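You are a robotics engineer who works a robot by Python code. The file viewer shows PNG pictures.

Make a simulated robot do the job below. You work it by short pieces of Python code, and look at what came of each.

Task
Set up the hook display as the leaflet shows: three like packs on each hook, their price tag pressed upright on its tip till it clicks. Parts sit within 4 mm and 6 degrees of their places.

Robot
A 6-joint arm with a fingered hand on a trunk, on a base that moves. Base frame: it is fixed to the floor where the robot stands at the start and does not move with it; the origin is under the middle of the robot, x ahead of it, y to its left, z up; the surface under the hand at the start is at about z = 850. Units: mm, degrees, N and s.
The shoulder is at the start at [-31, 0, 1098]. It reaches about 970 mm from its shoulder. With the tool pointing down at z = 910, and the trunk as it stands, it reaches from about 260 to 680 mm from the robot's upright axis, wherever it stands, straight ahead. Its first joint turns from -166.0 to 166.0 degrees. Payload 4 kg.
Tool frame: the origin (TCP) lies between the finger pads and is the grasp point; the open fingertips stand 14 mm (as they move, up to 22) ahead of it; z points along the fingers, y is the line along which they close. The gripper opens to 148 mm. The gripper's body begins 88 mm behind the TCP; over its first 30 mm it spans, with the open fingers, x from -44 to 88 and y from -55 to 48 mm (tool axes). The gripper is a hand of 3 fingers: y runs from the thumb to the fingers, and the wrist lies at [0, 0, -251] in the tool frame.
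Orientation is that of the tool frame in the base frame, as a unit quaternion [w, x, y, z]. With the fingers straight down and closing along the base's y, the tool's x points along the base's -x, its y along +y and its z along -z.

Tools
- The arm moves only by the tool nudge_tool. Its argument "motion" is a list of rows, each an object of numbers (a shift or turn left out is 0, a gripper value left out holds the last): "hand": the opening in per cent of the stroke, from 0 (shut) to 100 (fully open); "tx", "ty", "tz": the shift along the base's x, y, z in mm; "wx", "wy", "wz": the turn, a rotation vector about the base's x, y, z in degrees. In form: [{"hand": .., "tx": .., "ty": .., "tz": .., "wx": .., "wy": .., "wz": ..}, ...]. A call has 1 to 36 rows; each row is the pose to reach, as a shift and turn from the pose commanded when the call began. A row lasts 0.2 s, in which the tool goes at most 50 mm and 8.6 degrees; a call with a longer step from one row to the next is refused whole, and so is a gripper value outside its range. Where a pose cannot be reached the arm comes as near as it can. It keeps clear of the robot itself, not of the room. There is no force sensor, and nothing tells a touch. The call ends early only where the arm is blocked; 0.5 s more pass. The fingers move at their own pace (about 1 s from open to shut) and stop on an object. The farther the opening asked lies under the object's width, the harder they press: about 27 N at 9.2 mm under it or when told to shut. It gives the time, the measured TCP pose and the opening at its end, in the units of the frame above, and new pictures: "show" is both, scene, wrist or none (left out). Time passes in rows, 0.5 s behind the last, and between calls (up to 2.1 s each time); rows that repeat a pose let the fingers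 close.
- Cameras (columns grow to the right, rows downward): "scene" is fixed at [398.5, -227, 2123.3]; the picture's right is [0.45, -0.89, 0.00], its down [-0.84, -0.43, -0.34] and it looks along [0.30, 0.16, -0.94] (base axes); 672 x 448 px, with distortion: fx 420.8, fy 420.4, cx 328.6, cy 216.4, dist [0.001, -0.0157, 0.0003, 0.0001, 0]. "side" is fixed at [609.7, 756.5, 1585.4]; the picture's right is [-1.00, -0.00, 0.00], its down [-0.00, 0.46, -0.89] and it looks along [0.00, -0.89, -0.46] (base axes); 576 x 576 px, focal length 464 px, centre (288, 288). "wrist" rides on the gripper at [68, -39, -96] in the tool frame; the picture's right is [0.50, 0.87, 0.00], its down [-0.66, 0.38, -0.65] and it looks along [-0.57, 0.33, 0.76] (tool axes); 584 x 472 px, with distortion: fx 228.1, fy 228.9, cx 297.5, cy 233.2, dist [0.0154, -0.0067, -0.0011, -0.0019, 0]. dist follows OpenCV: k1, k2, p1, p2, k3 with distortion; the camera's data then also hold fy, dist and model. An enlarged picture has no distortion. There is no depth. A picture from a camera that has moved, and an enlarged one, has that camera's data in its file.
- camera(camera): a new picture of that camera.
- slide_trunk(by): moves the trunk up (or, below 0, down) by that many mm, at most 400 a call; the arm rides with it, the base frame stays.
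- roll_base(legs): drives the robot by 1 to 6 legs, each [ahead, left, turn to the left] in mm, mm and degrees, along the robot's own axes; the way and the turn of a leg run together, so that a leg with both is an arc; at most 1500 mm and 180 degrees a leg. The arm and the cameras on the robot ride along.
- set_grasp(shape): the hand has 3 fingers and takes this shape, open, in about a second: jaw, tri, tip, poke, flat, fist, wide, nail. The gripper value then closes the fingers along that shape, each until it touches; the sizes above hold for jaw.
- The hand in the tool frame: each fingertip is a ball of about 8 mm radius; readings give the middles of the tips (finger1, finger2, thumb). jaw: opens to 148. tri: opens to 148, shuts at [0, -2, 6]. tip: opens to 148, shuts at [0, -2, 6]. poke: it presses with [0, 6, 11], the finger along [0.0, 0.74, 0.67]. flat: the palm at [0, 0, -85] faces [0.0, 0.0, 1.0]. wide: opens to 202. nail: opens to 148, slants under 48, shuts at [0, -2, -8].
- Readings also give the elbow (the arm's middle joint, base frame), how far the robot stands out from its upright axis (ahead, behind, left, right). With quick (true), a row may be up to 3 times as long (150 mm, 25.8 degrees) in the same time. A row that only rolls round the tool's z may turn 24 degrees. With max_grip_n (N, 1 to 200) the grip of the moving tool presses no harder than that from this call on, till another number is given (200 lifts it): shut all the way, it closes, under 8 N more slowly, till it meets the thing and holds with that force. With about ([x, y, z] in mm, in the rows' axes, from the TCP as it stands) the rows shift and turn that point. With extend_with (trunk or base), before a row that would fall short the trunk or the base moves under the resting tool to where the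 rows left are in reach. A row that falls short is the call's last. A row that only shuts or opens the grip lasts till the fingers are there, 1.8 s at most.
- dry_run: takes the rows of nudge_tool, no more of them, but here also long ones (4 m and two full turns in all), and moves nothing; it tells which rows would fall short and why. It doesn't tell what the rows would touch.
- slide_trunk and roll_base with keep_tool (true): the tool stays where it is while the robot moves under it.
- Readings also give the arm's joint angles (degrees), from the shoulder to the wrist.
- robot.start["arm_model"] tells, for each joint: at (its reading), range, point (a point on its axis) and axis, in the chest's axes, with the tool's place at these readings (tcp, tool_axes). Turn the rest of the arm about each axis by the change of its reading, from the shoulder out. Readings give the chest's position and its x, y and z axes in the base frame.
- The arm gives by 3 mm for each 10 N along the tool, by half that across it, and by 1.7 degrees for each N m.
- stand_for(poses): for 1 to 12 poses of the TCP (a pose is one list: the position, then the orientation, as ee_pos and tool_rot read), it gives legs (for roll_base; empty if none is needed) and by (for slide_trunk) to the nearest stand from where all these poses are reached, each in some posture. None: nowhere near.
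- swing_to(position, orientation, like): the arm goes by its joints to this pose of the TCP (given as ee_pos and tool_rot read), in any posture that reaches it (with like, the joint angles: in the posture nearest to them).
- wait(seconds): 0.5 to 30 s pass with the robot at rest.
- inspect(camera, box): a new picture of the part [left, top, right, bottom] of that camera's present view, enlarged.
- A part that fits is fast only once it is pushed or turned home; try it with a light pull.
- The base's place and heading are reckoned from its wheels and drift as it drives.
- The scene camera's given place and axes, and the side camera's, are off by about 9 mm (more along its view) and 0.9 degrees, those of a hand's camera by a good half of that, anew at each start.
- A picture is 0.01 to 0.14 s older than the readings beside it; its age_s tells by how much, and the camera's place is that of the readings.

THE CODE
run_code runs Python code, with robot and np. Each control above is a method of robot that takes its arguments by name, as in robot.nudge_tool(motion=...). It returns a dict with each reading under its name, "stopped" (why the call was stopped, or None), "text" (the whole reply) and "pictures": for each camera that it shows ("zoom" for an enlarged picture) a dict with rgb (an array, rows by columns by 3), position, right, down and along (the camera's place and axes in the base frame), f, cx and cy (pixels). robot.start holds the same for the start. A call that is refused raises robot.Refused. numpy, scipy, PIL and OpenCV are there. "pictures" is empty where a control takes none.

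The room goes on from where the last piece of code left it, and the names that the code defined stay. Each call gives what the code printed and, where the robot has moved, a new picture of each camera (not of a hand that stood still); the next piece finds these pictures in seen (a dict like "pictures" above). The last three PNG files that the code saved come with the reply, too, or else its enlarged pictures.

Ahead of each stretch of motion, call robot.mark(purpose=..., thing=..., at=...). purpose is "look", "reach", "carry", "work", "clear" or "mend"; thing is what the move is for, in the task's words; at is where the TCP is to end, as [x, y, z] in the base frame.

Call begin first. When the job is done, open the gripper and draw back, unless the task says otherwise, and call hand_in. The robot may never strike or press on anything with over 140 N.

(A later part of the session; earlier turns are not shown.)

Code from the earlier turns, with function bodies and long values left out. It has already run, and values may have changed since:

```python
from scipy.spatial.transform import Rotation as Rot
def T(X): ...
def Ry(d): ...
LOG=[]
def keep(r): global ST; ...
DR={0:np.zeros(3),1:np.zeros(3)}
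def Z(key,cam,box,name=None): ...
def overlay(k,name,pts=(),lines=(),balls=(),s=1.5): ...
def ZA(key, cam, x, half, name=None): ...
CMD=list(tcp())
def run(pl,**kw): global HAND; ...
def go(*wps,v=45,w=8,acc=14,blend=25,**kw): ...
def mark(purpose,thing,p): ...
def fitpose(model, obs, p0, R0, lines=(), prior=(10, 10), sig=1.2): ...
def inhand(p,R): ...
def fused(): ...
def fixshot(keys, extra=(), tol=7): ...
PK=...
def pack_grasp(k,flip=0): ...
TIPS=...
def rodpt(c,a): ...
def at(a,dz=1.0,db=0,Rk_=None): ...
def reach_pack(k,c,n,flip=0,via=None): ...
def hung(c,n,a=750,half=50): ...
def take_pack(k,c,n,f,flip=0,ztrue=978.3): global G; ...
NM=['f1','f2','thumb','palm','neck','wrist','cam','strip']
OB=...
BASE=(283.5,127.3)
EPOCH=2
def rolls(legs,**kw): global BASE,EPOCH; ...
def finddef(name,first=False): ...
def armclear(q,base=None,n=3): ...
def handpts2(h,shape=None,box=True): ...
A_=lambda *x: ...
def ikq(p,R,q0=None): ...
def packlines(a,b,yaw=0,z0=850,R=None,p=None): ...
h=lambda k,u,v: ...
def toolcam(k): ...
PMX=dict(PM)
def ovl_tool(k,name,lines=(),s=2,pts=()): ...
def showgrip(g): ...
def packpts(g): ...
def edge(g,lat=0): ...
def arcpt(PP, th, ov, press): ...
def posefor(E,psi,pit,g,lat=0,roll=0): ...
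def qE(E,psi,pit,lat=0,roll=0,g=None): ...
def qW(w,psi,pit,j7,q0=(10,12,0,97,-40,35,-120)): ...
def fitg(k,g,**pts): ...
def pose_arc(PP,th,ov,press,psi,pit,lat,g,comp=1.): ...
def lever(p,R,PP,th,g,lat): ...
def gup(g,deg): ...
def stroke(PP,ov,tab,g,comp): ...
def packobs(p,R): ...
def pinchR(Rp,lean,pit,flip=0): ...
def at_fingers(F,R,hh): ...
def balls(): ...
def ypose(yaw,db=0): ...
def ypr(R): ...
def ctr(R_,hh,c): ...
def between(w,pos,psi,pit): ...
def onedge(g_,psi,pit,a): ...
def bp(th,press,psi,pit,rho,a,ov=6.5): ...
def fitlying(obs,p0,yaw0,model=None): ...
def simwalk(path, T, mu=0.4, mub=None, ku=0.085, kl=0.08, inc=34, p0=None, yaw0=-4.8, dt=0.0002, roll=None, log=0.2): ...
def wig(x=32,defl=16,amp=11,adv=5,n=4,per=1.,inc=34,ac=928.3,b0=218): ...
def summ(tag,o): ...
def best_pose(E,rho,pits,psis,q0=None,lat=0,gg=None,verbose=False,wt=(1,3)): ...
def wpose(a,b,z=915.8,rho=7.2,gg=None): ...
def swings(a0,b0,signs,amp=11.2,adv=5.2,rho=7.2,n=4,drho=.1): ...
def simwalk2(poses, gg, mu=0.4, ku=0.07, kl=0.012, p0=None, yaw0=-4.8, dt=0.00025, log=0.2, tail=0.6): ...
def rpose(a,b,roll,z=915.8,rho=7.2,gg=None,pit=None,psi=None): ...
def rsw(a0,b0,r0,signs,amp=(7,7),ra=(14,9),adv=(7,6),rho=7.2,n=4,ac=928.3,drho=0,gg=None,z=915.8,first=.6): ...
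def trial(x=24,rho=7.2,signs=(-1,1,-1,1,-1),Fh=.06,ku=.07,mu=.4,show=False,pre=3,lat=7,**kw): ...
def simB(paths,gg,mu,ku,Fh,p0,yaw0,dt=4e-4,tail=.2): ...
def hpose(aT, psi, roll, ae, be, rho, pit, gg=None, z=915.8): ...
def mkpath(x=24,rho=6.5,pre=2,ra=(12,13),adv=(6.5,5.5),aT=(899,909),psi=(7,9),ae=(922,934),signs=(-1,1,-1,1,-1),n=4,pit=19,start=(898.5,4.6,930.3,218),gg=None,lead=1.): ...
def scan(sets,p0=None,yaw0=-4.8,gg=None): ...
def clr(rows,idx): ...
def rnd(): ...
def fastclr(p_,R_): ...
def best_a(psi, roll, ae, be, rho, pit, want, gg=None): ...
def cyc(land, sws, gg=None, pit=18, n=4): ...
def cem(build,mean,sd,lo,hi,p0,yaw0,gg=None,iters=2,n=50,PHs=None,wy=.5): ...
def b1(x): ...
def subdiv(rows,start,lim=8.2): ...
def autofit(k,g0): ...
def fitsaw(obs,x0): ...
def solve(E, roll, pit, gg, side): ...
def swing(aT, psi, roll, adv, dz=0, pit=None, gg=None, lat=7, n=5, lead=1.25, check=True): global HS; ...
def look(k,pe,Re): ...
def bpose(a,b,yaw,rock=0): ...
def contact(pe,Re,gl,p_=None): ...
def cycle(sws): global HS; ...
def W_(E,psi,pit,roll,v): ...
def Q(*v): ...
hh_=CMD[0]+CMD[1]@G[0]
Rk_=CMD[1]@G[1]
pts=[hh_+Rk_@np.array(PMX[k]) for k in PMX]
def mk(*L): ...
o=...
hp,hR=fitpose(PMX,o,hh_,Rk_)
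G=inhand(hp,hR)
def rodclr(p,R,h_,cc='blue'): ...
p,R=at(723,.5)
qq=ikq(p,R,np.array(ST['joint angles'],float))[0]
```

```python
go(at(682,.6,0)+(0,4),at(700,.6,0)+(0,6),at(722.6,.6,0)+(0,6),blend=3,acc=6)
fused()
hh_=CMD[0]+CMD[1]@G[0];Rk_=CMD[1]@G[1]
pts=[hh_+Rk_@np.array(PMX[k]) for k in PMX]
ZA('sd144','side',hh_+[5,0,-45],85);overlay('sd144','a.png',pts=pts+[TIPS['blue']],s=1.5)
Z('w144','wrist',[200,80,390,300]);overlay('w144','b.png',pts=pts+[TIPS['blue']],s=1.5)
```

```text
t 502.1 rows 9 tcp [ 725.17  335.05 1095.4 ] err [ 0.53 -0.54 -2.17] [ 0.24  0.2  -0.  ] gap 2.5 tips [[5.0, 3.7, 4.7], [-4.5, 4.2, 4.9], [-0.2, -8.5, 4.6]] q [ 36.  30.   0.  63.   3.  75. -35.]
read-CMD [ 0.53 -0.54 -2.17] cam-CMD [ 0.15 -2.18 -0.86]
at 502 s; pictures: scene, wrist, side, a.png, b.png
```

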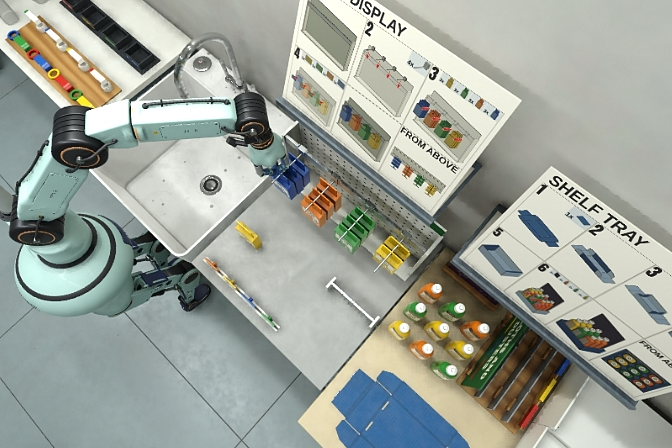

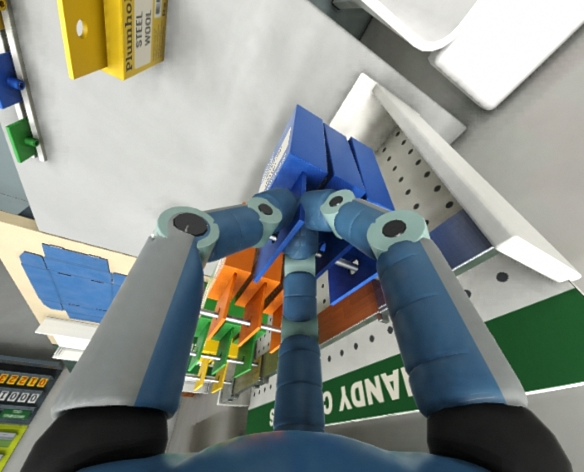

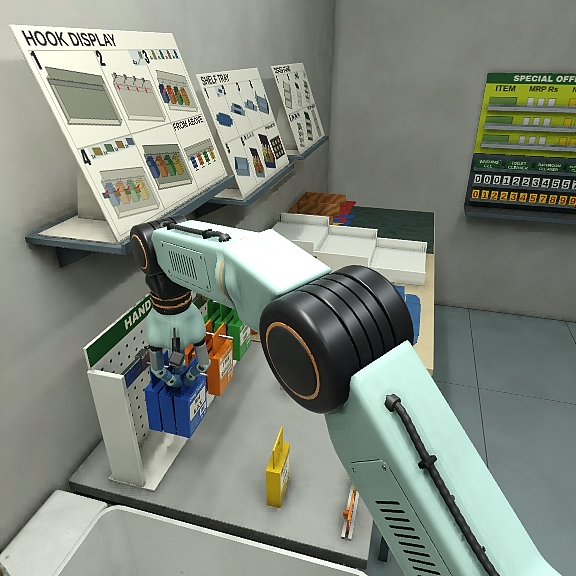

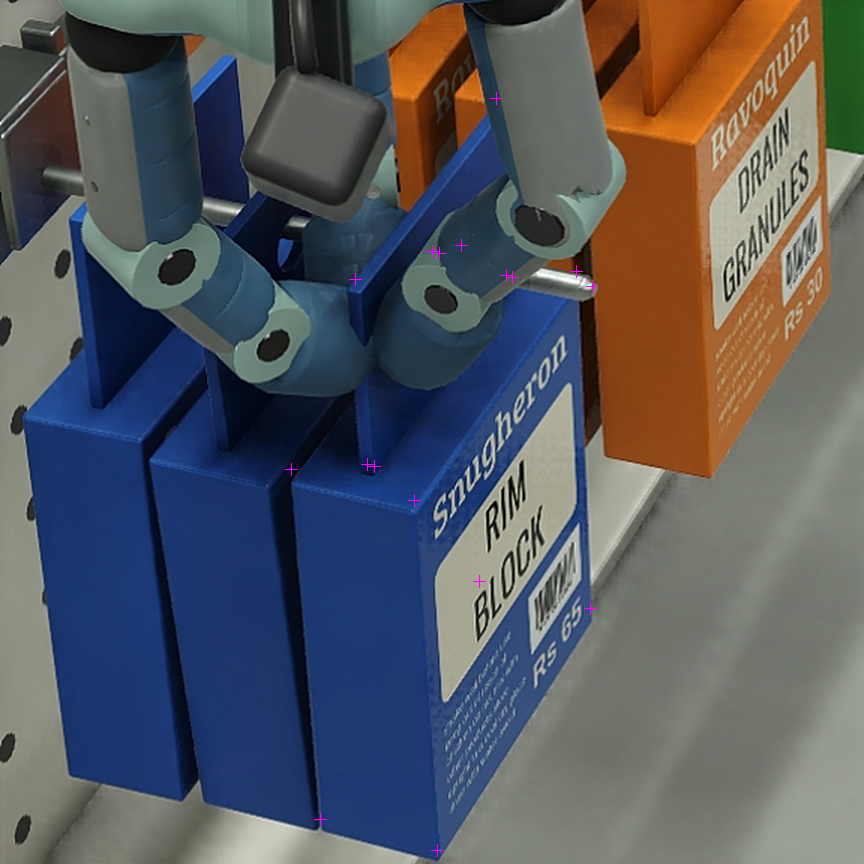

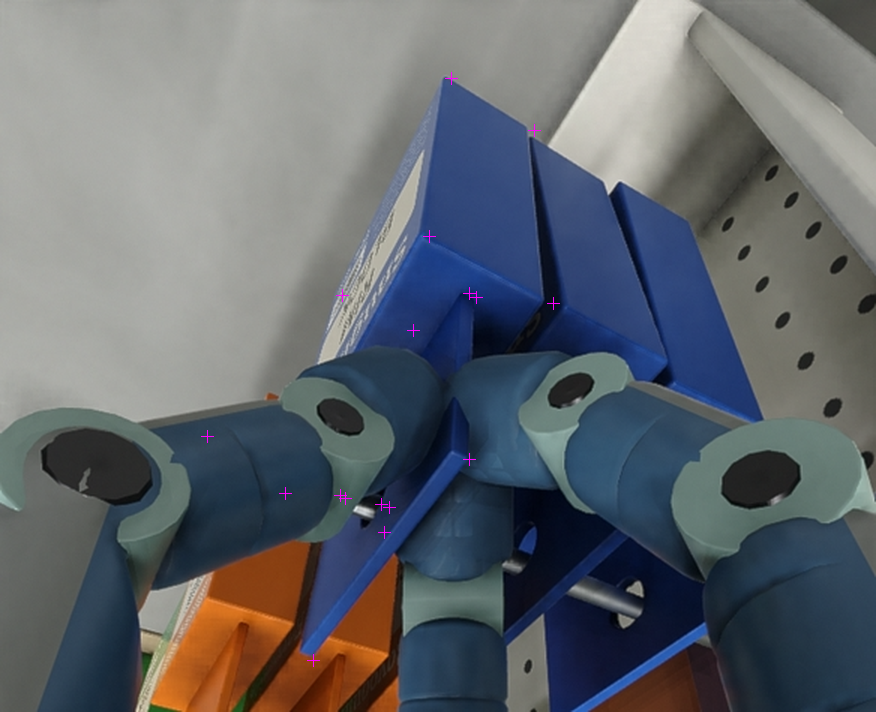

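```python
for nm in ['reach_pack','take_pack','hung','rolls','register','redrift','chest']:
    print(finddef(nm)[-1][1]);print()
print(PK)
ZA('sd145','side',A_(559.5,319.5,920),85);overlay('sd145','a.png',lines=packlines(559.5,319.5,1),s=1.5)
ZA('sc145','scene',A_(559.5,319.5,930),70);overlay('sc145','c.png',lines=packlines(559.5,319.5,1),s=1.5)
Z('w145','wrist',[0,0,200,170]);overlay('w145','b.png',lines=packlines(559.5,319.5,1),s=1.5)
```

```text
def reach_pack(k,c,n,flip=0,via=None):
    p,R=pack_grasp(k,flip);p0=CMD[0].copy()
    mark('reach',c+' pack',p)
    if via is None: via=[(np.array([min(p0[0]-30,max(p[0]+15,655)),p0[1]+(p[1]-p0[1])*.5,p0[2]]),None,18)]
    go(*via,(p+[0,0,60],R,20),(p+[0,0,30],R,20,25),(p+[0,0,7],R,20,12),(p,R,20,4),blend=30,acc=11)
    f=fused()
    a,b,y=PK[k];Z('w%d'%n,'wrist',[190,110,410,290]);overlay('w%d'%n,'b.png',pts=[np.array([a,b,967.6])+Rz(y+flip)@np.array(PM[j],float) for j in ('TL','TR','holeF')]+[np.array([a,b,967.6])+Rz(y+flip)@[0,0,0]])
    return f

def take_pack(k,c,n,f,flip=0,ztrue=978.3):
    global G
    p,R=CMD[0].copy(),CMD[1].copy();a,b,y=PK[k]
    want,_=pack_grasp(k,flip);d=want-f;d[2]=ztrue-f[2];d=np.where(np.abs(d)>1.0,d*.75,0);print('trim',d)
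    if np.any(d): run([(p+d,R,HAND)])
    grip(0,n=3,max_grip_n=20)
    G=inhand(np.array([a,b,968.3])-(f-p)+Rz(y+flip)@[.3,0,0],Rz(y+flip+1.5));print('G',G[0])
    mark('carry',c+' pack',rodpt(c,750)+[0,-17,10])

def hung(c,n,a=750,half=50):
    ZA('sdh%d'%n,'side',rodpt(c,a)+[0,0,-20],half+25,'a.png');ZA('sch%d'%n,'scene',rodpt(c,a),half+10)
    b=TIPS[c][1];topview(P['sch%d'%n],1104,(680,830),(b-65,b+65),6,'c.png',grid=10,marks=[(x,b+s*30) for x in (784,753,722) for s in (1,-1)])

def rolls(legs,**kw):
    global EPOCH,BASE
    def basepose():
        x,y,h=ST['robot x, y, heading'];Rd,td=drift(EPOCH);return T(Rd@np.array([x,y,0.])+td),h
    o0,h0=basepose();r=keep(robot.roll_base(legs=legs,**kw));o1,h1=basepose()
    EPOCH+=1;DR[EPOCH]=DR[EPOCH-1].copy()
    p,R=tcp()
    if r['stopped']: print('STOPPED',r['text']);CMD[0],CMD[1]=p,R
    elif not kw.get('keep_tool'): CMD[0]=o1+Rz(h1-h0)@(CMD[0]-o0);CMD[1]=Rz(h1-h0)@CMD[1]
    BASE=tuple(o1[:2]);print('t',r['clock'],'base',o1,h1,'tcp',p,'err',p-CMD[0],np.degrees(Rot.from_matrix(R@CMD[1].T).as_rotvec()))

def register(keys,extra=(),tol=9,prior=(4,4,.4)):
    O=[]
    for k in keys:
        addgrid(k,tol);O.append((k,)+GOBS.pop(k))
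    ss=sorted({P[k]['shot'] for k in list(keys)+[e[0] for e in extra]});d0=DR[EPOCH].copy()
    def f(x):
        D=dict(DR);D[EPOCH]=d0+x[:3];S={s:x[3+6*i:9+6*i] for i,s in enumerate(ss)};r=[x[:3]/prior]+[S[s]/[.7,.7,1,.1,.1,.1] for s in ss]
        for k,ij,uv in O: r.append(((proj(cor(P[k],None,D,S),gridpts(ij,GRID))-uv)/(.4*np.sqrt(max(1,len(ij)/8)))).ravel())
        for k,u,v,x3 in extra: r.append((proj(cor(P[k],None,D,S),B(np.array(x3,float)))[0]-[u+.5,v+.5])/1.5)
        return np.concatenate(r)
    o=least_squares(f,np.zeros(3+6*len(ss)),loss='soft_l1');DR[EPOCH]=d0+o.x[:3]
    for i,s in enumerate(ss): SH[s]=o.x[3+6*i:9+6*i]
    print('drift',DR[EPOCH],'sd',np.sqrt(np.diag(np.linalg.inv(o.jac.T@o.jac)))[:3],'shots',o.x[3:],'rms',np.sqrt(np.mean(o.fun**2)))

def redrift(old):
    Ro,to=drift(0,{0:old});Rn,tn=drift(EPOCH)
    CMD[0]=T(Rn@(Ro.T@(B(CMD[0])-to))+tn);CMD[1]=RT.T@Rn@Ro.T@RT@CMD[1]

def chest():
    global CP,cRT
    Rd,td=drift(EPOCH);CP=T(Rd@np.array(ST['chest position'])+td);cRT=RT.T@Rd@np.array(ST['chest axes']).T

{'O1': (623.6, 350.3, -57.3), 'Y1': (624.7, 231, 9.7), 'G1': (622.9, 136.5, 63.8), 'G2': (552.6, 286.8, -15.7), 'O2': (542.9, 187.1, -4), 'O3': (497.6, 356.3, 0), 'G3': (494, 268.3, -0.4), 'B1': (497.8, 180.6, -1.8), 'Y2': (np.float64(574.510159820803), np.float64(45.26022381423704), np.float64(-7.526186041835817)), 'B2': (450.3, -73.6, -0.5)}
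at 502 s; pictures: a.png, c.png, b.png
```

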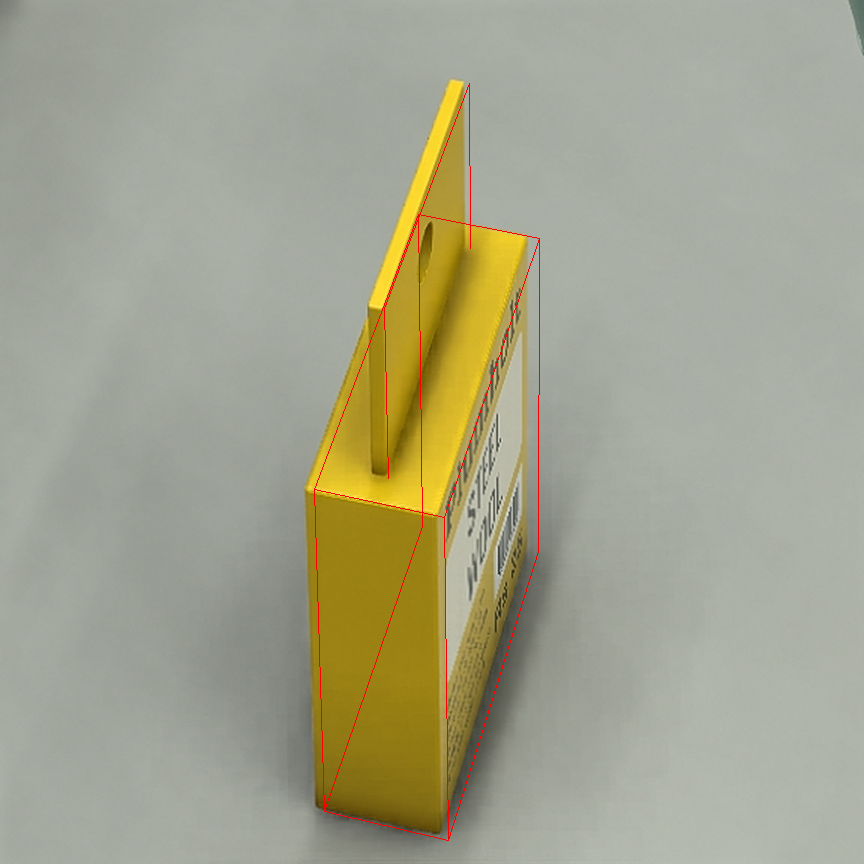

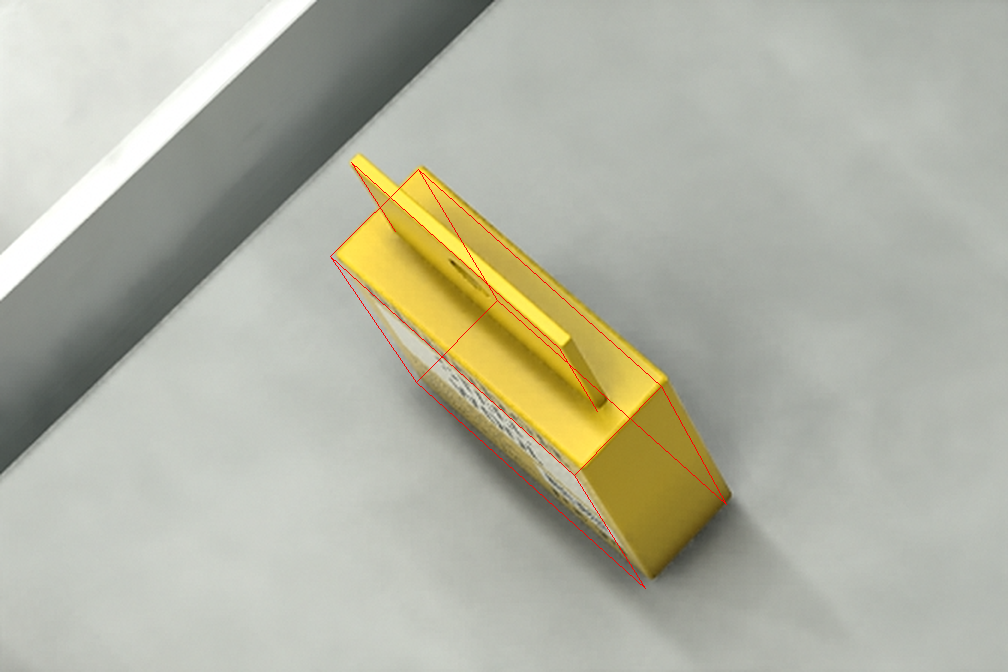

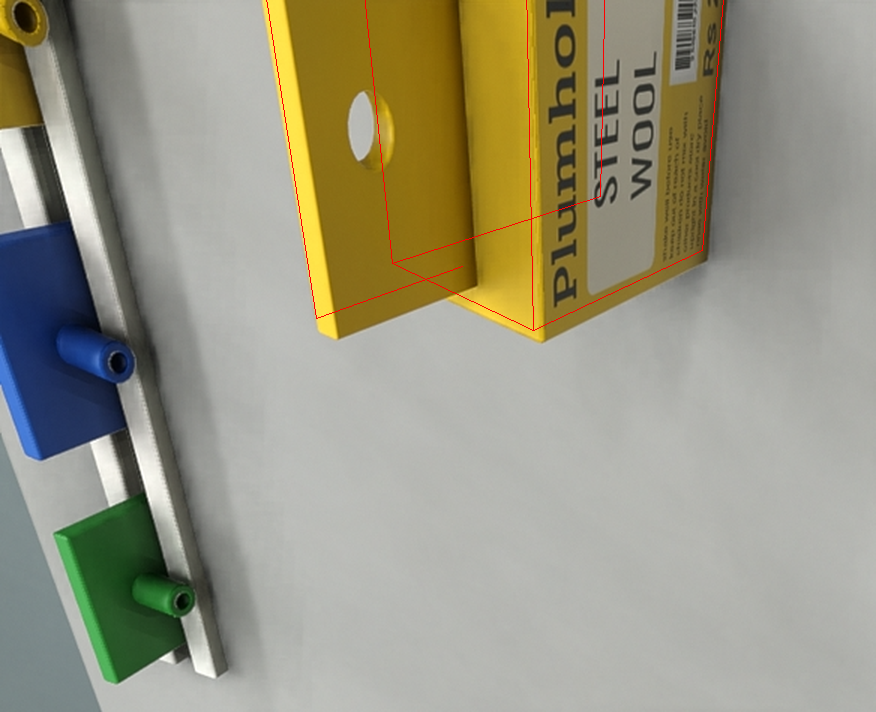

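```python
o=mk(('sd145',1.5,dict(TL=(376,309),TR=(456,81),BBL=(305,489),BFL=(438,517),LFL=(441,834),LBL=(316,805),BFR=(527,237),tabL=(380,474))),
('sc145',1.5,dict(TL=(356,158),TR=(565,341),BBL=(422,166),BFL=(334,255),BFR=(580,469),BBR=(667,378),LFR=(652,579),LBR=(732,494))))
yp,yR=fitpose(PMX,o,A_(560,319.5,968),np.eye(3))
print(finddef('pack_grasp')[-1][1])
PK['Y3']=(yp[0],yp[1],float(np.degrees(Rot.from_matrix(yR).as_rotvec()[2])))
pg,Rg=pack_grasp('Y3');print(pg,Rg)
q=np.array(ST['joint angles'],float)
qq,e=ikq(pg,Rg,q)[:2];print(np.round(qq),e,armclear(qq,n=2))
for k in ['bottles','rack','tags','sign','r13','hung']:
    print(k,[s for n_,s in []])
import re
src=[ (k,v) for k,v in (CODES.items() if 'CODES' in globals() else [])]
print(finddef('finddef')[-1][1] if finddef('finddef') else None)
```

```text
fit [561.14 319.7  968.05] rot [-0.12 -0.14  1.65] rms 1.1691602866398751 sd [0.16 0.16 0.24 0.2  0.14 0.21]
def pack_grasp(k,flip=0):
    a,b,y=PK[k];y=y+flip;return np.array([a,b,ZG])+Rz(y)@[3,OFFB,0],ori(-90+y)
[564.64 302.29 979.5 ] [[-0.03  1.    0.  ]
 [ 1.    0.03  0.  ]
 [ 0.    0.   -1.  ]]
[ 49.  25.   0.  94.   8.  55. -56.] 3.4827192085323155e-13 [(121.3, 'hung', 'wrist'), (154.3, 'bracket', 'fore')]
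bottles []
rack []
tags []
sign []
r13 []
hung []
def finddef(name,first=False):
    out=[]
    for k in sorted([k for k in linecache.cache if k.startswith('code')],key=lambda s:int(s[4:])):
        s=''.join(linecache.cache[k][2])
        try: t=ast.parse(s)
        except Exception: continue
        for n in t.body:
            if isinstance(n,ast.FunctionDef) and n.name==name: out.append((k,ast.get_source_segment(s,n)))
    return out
at 502 s; pictures: none, as the robot has not moved
```

```python
import linecache
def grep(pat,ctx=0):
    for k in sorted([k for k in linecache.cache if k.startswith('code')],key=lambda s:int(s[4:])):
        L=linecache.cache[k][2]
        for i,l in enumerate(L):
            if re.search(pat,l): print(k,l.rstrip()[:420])
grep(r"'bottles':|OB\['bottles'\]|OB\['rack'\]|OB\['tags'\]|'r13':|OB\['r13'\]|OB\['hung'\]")
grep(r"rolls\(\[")
print(ST['robot x, y, heading'],BASE,DR[EPOCH],{k:ST[k] for k in ST if 'out' in k})
```

```text
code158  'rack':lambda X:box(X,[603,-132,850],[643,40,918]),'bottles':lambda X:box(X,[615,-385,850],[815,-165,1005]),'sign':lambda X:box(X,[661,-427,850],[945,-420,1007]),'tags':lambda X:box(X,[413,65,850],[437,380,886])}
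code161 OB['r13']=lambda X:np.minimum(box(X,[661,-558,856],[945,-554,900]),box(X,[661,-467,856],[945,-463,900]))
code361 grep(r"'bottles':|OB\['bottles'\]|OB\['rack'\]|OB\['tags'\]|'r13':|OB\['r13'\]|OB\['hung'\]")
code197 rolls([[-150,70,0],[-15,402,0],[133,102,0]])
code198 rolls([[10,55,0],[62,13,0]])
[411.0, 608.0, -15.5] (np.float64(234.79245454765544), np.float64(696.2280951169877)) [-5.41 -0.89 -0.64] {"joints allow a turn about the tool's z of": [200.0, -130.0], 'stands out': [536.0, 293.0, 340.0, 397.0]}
at 502 s; pictures: none, as the robot has not moved
```

```python
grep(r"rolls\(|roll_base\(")
last=None
for s in LOG:
    if 'robot x, y, heading' in s:
        v=s['robot x, y, heading']
        if last is None or np.abs(np.array(v)-last).max()>3:
            print(s['clock'],v,np.round(T(np.array([v[0],v[1],0.]))),s.get('stopped'));last=np.array(v)
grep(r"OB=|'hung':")
```

```text
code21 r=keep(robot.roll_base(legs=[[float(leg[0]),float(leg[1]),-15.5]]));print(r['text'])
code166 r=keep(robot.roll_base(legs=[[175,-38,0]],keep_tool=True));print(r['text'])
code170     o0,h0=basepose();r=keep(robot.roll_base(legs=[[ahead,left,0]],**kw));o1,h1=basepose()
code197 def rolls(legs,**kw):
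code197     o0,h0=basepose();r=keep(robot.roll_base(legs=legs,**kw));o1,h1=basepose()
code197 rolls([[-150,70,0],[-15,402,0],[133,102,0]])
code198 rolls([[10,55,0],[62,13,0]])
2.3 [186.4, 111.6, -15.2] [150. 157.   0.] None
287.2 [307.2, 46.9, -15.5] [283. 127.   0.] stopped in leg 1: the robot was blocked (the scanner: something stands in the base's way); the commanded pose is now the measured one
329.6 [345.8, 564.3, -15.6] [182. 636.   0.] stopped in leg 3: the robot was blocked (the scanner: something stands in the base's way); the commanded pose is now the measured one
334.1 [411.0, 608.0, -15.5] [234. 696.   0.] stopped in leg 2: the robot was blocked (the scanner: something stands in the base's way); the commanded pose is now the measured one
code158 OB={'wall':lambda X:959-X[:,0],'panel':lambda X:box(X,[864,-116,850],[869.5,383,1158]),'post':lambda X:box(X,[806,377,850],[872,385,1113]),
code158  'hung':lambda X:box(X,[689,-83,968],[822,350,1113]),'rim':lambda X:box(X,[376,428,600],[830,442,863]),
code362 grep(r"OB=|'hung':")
at 502 s; pictures: none, as the robot has not moved
```

```python
p,R=CMD[0].copy(),CMD[1].copy()
mark('clear','blue pack',p+[-6,3,38])
run([(p+[0,.8,1.2],R,0.),(p+[0,3,4],R,8.),(p+[0,3.5,9],R,9.),(p+[-.5,3.5,17],R,9.),(p+[-2,3.5,27],R,9.),(p+[-6,3,38],R,12.)])
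OB.pop('yel',None)
f=reach_pack('Y3','yellow',146,via=[(A_(640,322,1132),None,18)])
hung('blue',146)
```

```text
t 503.8 rows 6 tcp [ 717.9   337.88 1134.7 ] err [-0.74 -0.71 -0.87] [0.17 0.11 0.  ] gap 17.0 tips [[14.2, 7.1, 5.5], [-13.9, 8.5, 6.1], [0.0, -16.7, 5.1]] q [ 36.  29.   0.  59.   3.  80. -35.]
t 507.3 rows 13 tcp [563.54 300.84 977.  ] err [-1.1  -1.45 -2.5 ] [ 0.09 -0.07 -0.02] gap 28.3 tips [[18.7, 10.9, 6.0], [-18.8, 11.1, 5.8], [0.4, -22.1, 5.3]] q [ 49.  25.   0.  94.   8.  55. -56.]
read-CMD [-1.1  -1.45 -2.5 ] cam-CMD [-0.33 -1.82 -2.26]
at 507 s; pictures: scene, wrist, side, b.png, a.png, c.png
```

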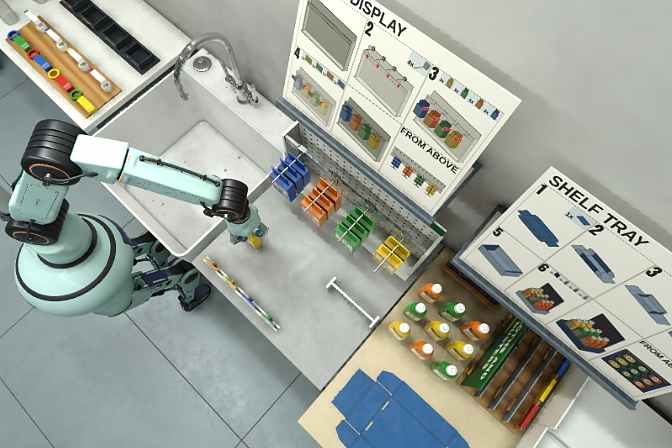

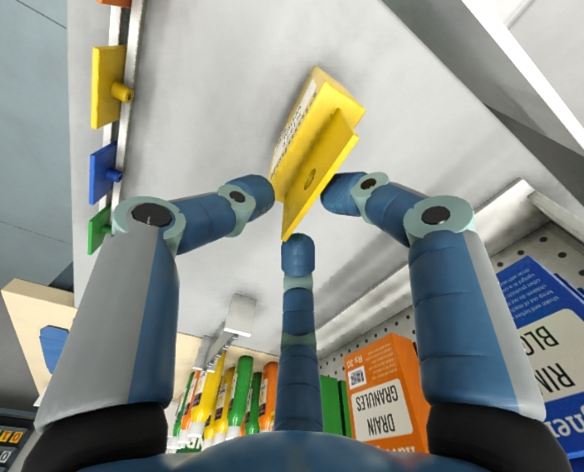

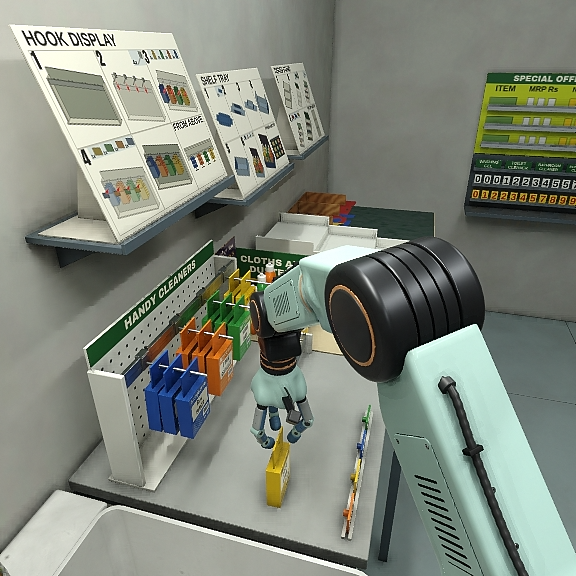

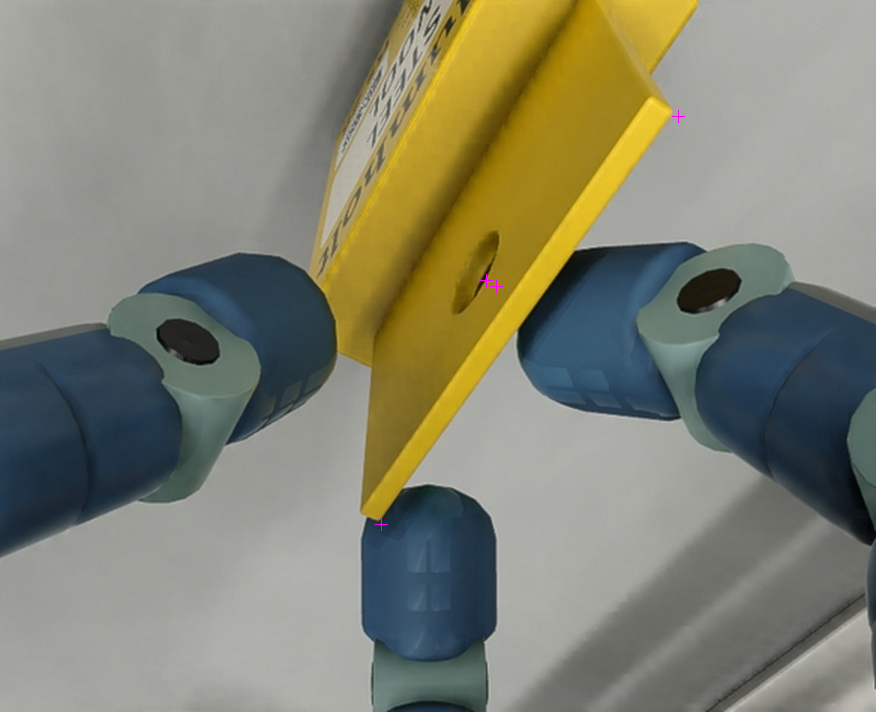

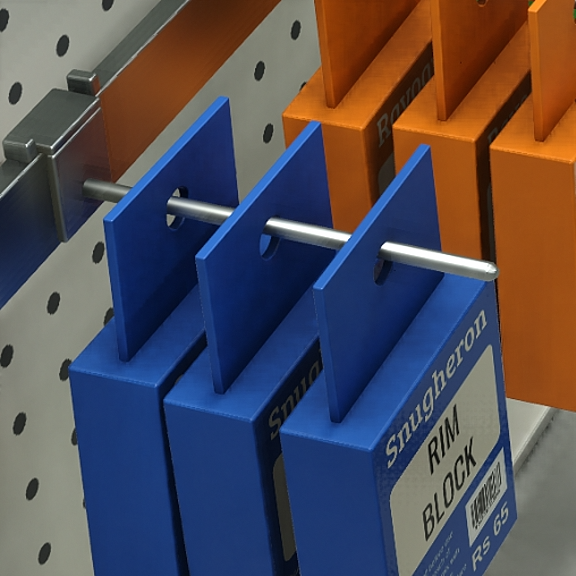

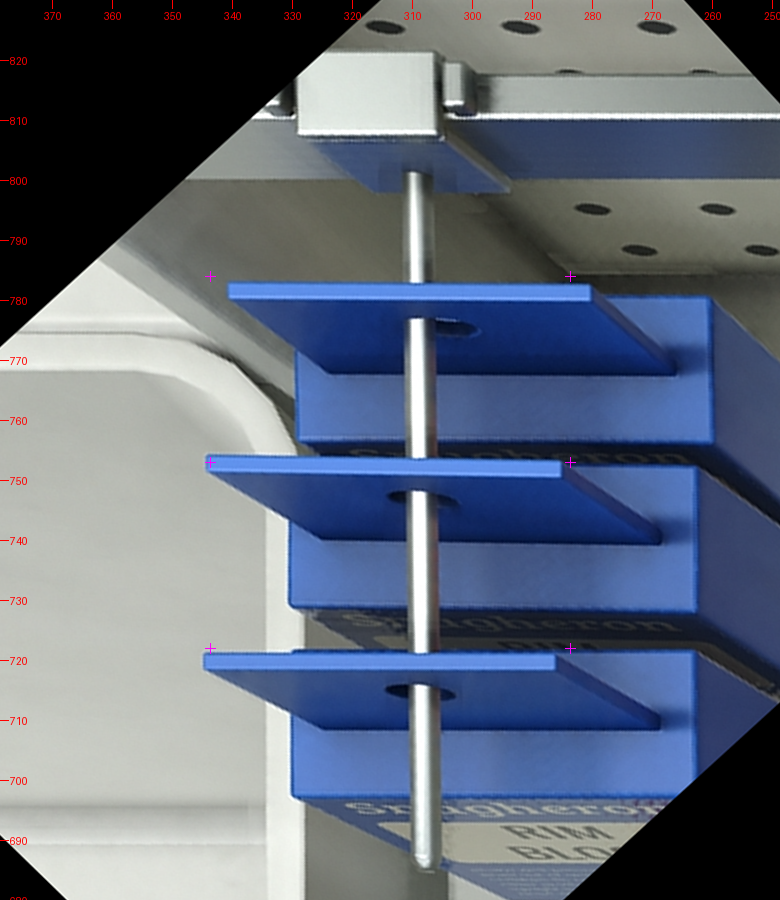

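```python
ZA('sd147','side',rodpt('blue',765)+[0,0,-12],52);overlay('sd147','a.png',s=2)
ZA('sc147','scene',rodpt('blue',765)+[0,0,-5],42);overlay('sc147','c.png',s=2)
ZA('sd147b','side',rodpt('blue',755)+[0,0,-55],90);overlay('sd147b','b.png',s=2)
```

```text
at 507 s; pictures: a.png, c.png, b.png
```

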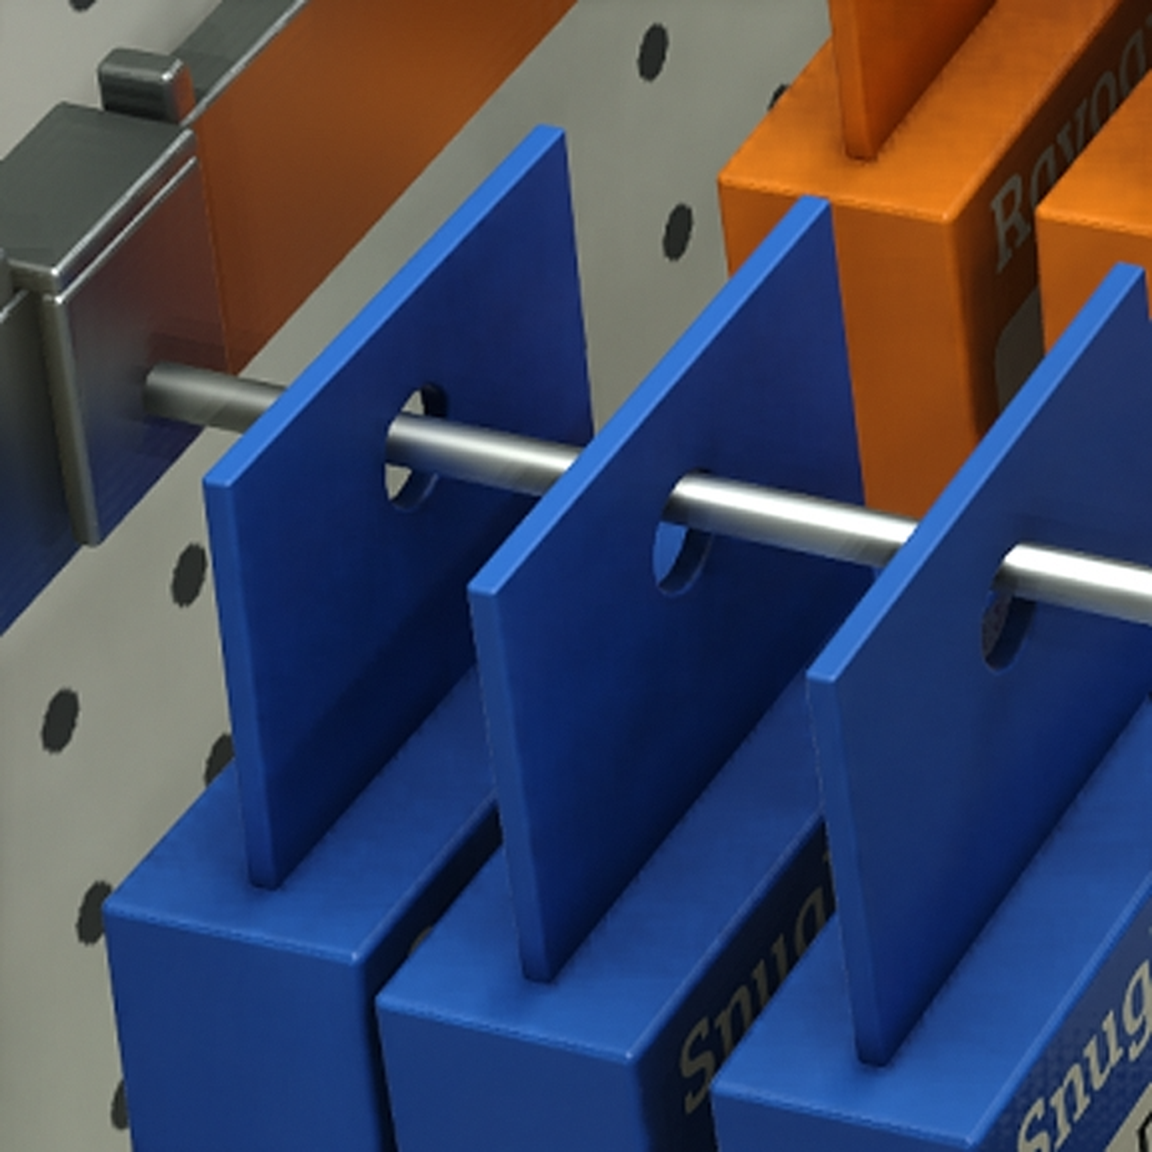

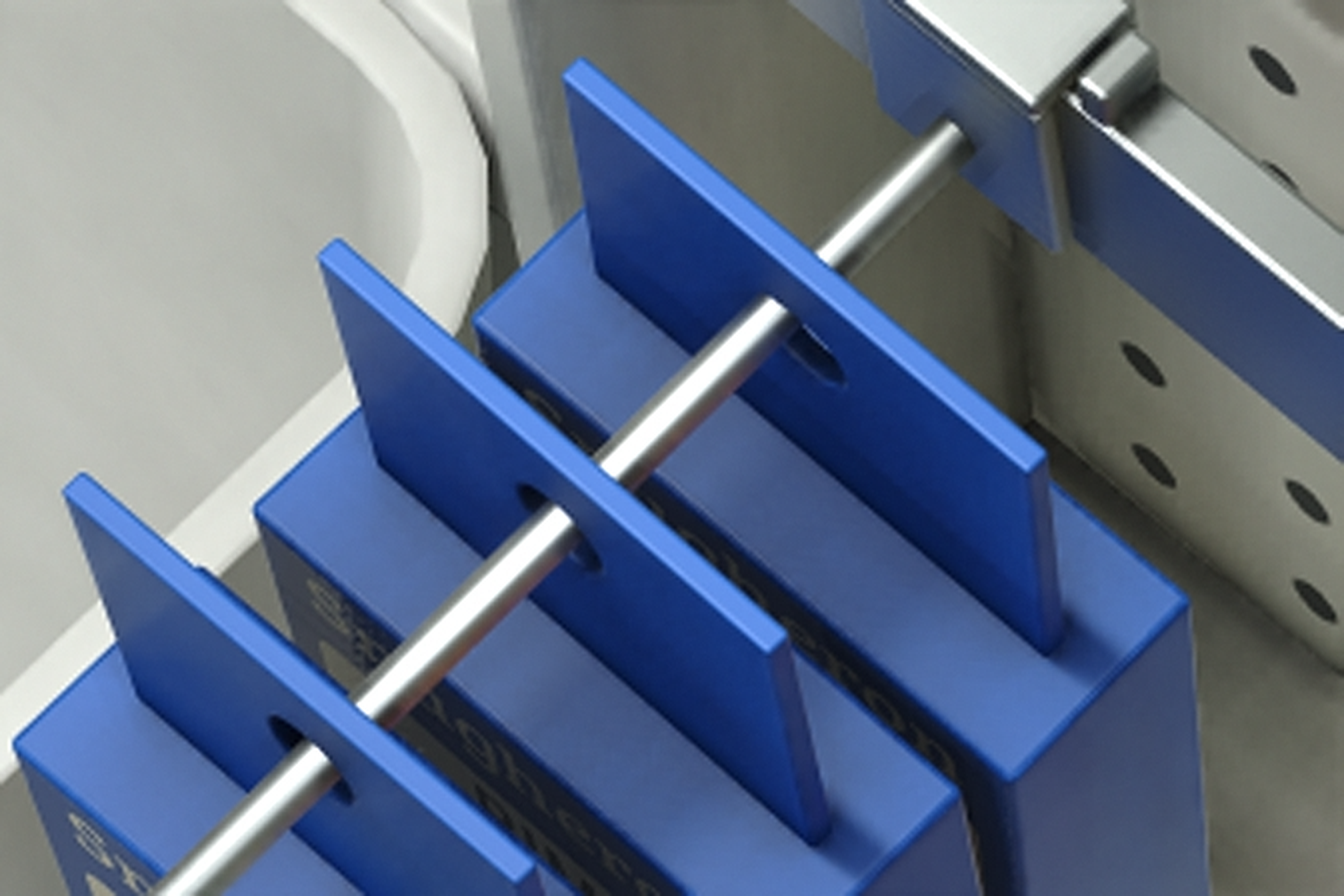

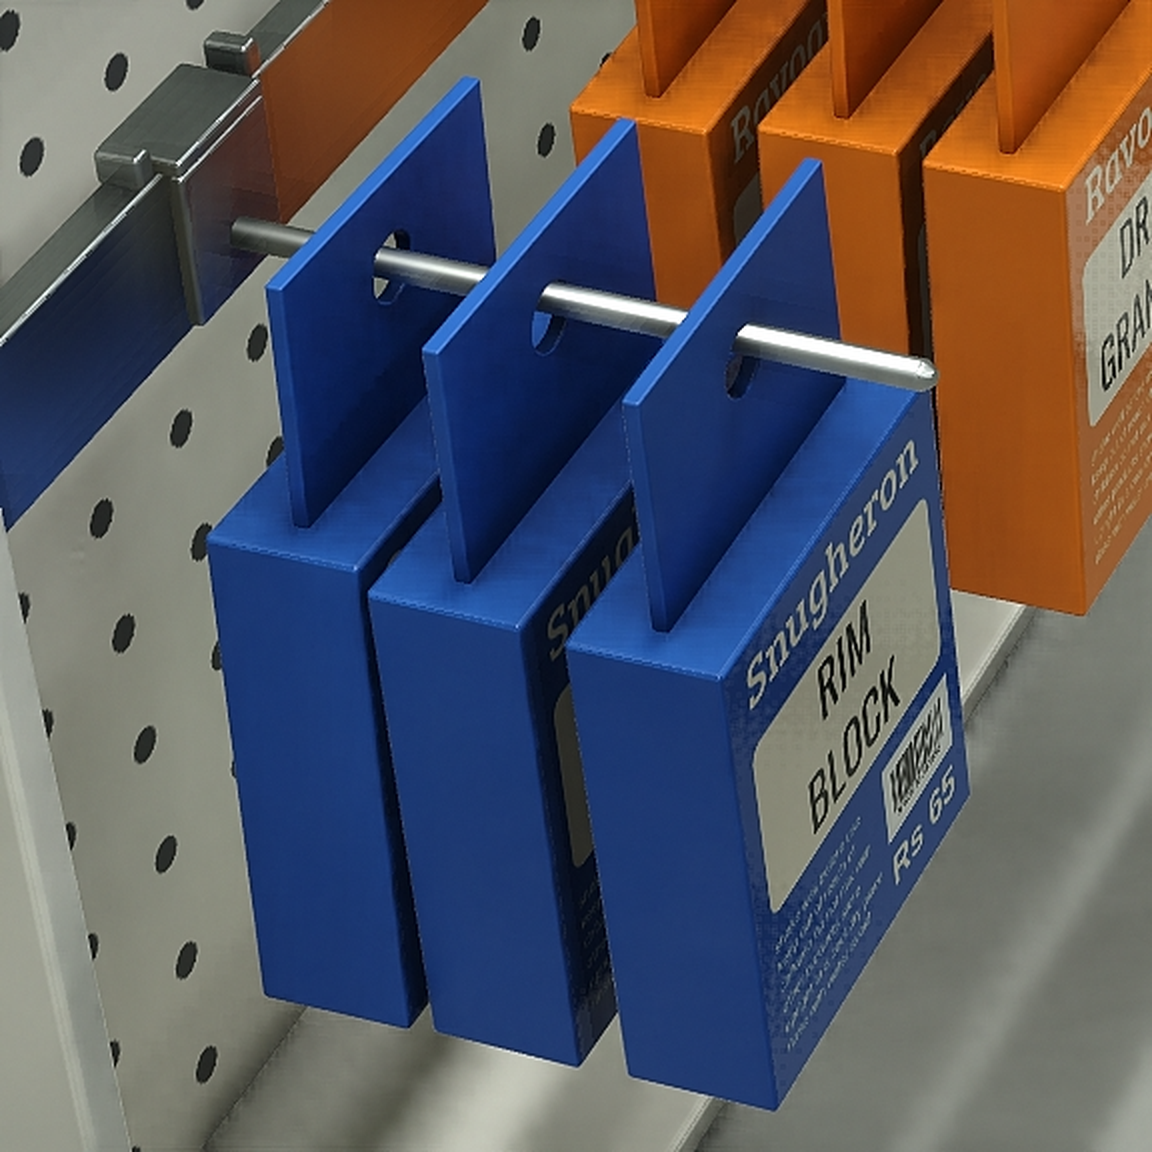

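```python
D3=[(mk(('sd147',2,dict(TL=(218,482),TR=(551,127),tabL=(263,887),BBL=(104,907),BFL=(358,958),holeF=(416,447))),('sc147',2,dict(TL=(573,68),TR=(1037,463),tabR=(1052,646),BFL=(476,322),BFR=(1011,780),BBR=(1190,605))),('sd147b',2,dict(LBL=(265,995),LFL=(409,1028)))),783),
(mk(('sd147',2,dict(TL=(482,590),TR=(815,199),tabL=(537,981),BBL=(377,1001),BFL=(633,1058),holeF=(685,532))),('sc147',2,dict(TL=(328,248),TR=(778,644),tabR=(820,838),BFL=(255,511),BBR=(960,792))),('sd147b',2,dict(LBL=(436,1031),LFL=(579,1067)))),752),
(mk(('sd147',2,dict(TL=(822,676),TR=(1128,265),tabL=(874,1065),BBL=(712,1087),BFL=(973,1143),holeF=(1008,608))),('sc147',2,dict(TL=(74,482),TR=(524,873),BFL=(14,745))),('sd147b',2,dict(LBL=(628,1076),LFL=(776,1111),LFR=(969,795)))),721)]
for o,a in D3:
    p_,R_=fitpose(PMX,o,rodpt('blue',a)-[0,0,3],np.eye(3));print('  rod',rodpt('blue',p_[0]),'centre',p_+R_@[0,0,-73],'bottom',p_+R_@[0,0,-118])
```

```text
fit [ 781.9   311.08 1088.26] rot [ 2.09 -1.25  0.09] rms 1.5092706749738063 sd [0.12 0.12 0.15 0.19 0.16 0.2 ]
  rod [ 781.9  313.7 1091.1] centre [ 783.5   313.75 1015.33] bottom [784.48 315.4  970.37]
fit [ 753.11  314.95 1087.51] rot [-0.99 -1.19 -1.31] rms 1.4094511732261596 sd [0.13 0.13 0.16 0.19 0.16 0.21]
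  rod [ 753.11  313.7  1090.54] centre [ 754.61  313.67 1014.54] bottom [755.54 312.88 969.55]
fit [ 720.98  315.77 1086.44] rot [-1.98 -1.28 -0.33] rms 1.3731835682102838 sd [0.18 0.15 0.16 0.17 0.14 0.28]
  rod [ 720.98  313.7  1089.91] centre [ 722.6   313.25 1013.5 ] bottom [723.6  311.69 968.54]
at 507 s; pictures: none, as the robot has not moved
```

```python
take_pack('Y3','yellow',146,f)
p,R=CMD[0].copy(),CMD[1].copy()
go((p+[0,0,25],R,0,14),(p+[-6,0,118],R,0,30),acc=8,blend=10)
Z('w148','wrist',[230,30,400,280]);ovl_tool('w148','o.png',lines=packlines(0,0,0,R=G[1],p=G[0]))
```

```text
trim [0.   1.23 0.88]
t 507.8 rows 1 tcp [564.31 304.15 979.2 ] err [-0.33  0.63 -1.18] [-0.07 -0.09 -0.18] gap 28.3 tips [[18.7, 10.9, 6.0], [-18.8, 11.1, 5.8], [0.4, -22.1, 5.3]] q [ 49.  25.   0.  95.   8.  55. -56.]
t 509.7 rows 3 tcp [564.36 303.96 978.9 ] err [-0.28  0.44 -1.48] [ 0.09 -0.07 -0.02] gap 2.0 tips [[4.8, 5.8, 5.4], [-6.6, 4.9, 5.3], [0.7, -9.1, 5.7]] q [ 49.  25.   0.  95.   8.  55. -56.]
G [17.89 -1.97  9.71]
t 511.7 rows 8 tcp [ 559.18  303.21 1097.2 ] err [ 0.54 -0.31 -1.18] [-0.07 -0.09 -0.02] gap 2.1 tips [[5.0, 3.7, 4.6], [-6.6, 4.9, 5.3], [0.7, -9.1, 5.7]] q [ 51.  18.   0.  85.   7.  71. -55.]
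at 512 s; pictures: scene, wrist, side, o.png
```

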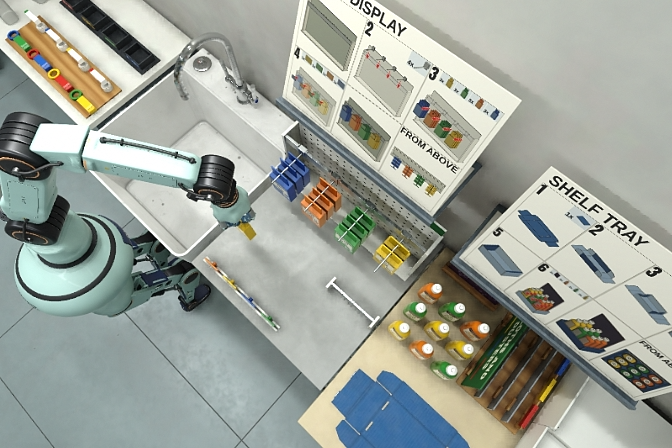

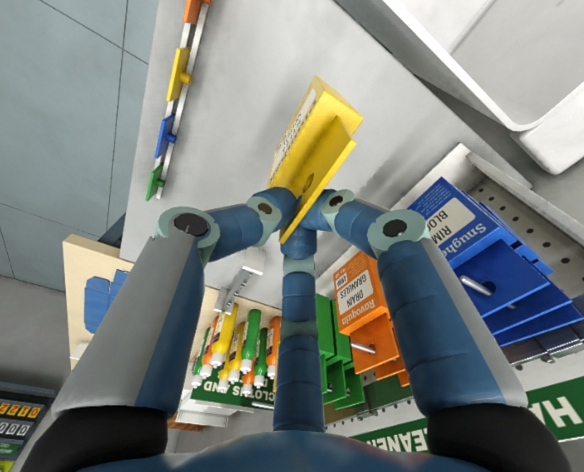

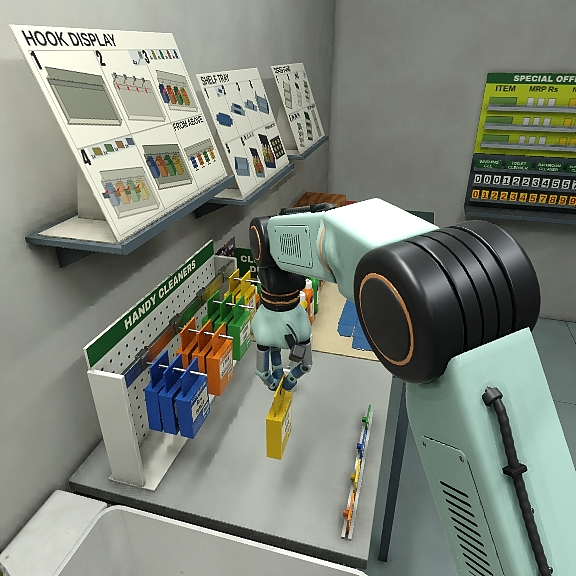

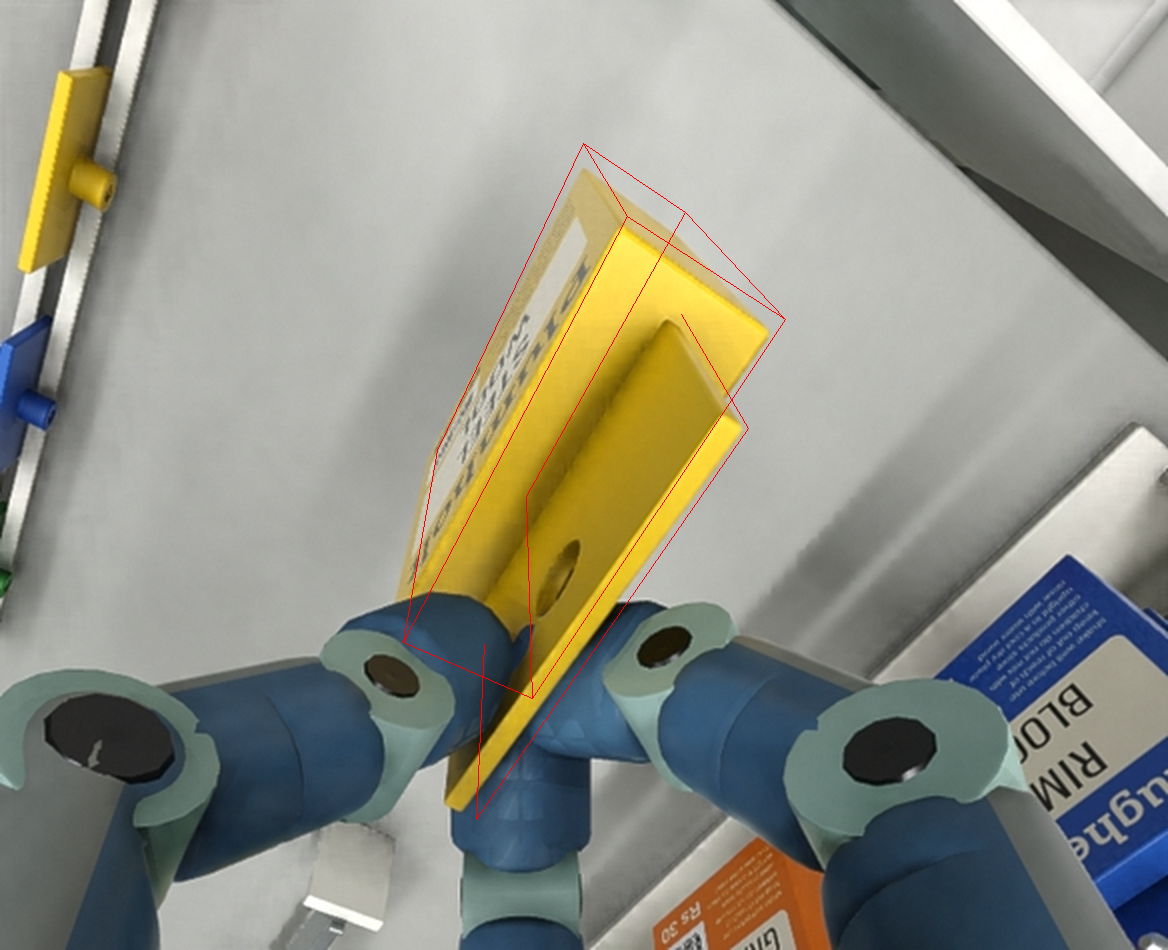

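```python
gY=fitg('w148',G,LFL=(584,168),BFL=(622,229),BBL=(769,331),tabL=(674,322),TL=(733,421),TR=(455,806))
mark('carry','yellow pack',rodpt('yellow',723)+[2,-17,10])
rolls([[-128,-70,0],[20,-506,0]])
```

```text
in hand [16.7 -3.4 12.2] dx [-1.2 -1.4  2.5 -1.2 -1.5  2.3] rms 0.7 sd [0.2 0.3 0.6 0.3 0.2 0.4]
axis in hand: up(+x) -1.5 deg, to thumb -1.2 deg; roll -0.8 nip in pack [  1.3 -16.9   6.5] far low edge [-22.3  -1.4 129.4] far top edge [ 49.5  -0.4 131.3]
t 517.8 base [129.   123.44   0.  ] -13.9 tcp [ 460.13 -256.43 1097.3 ] err [-3.68 -0.13 -1.08] [ 0.03 -0.16 -0.32]
at 518 s; pictures: scene, wrist, side
```

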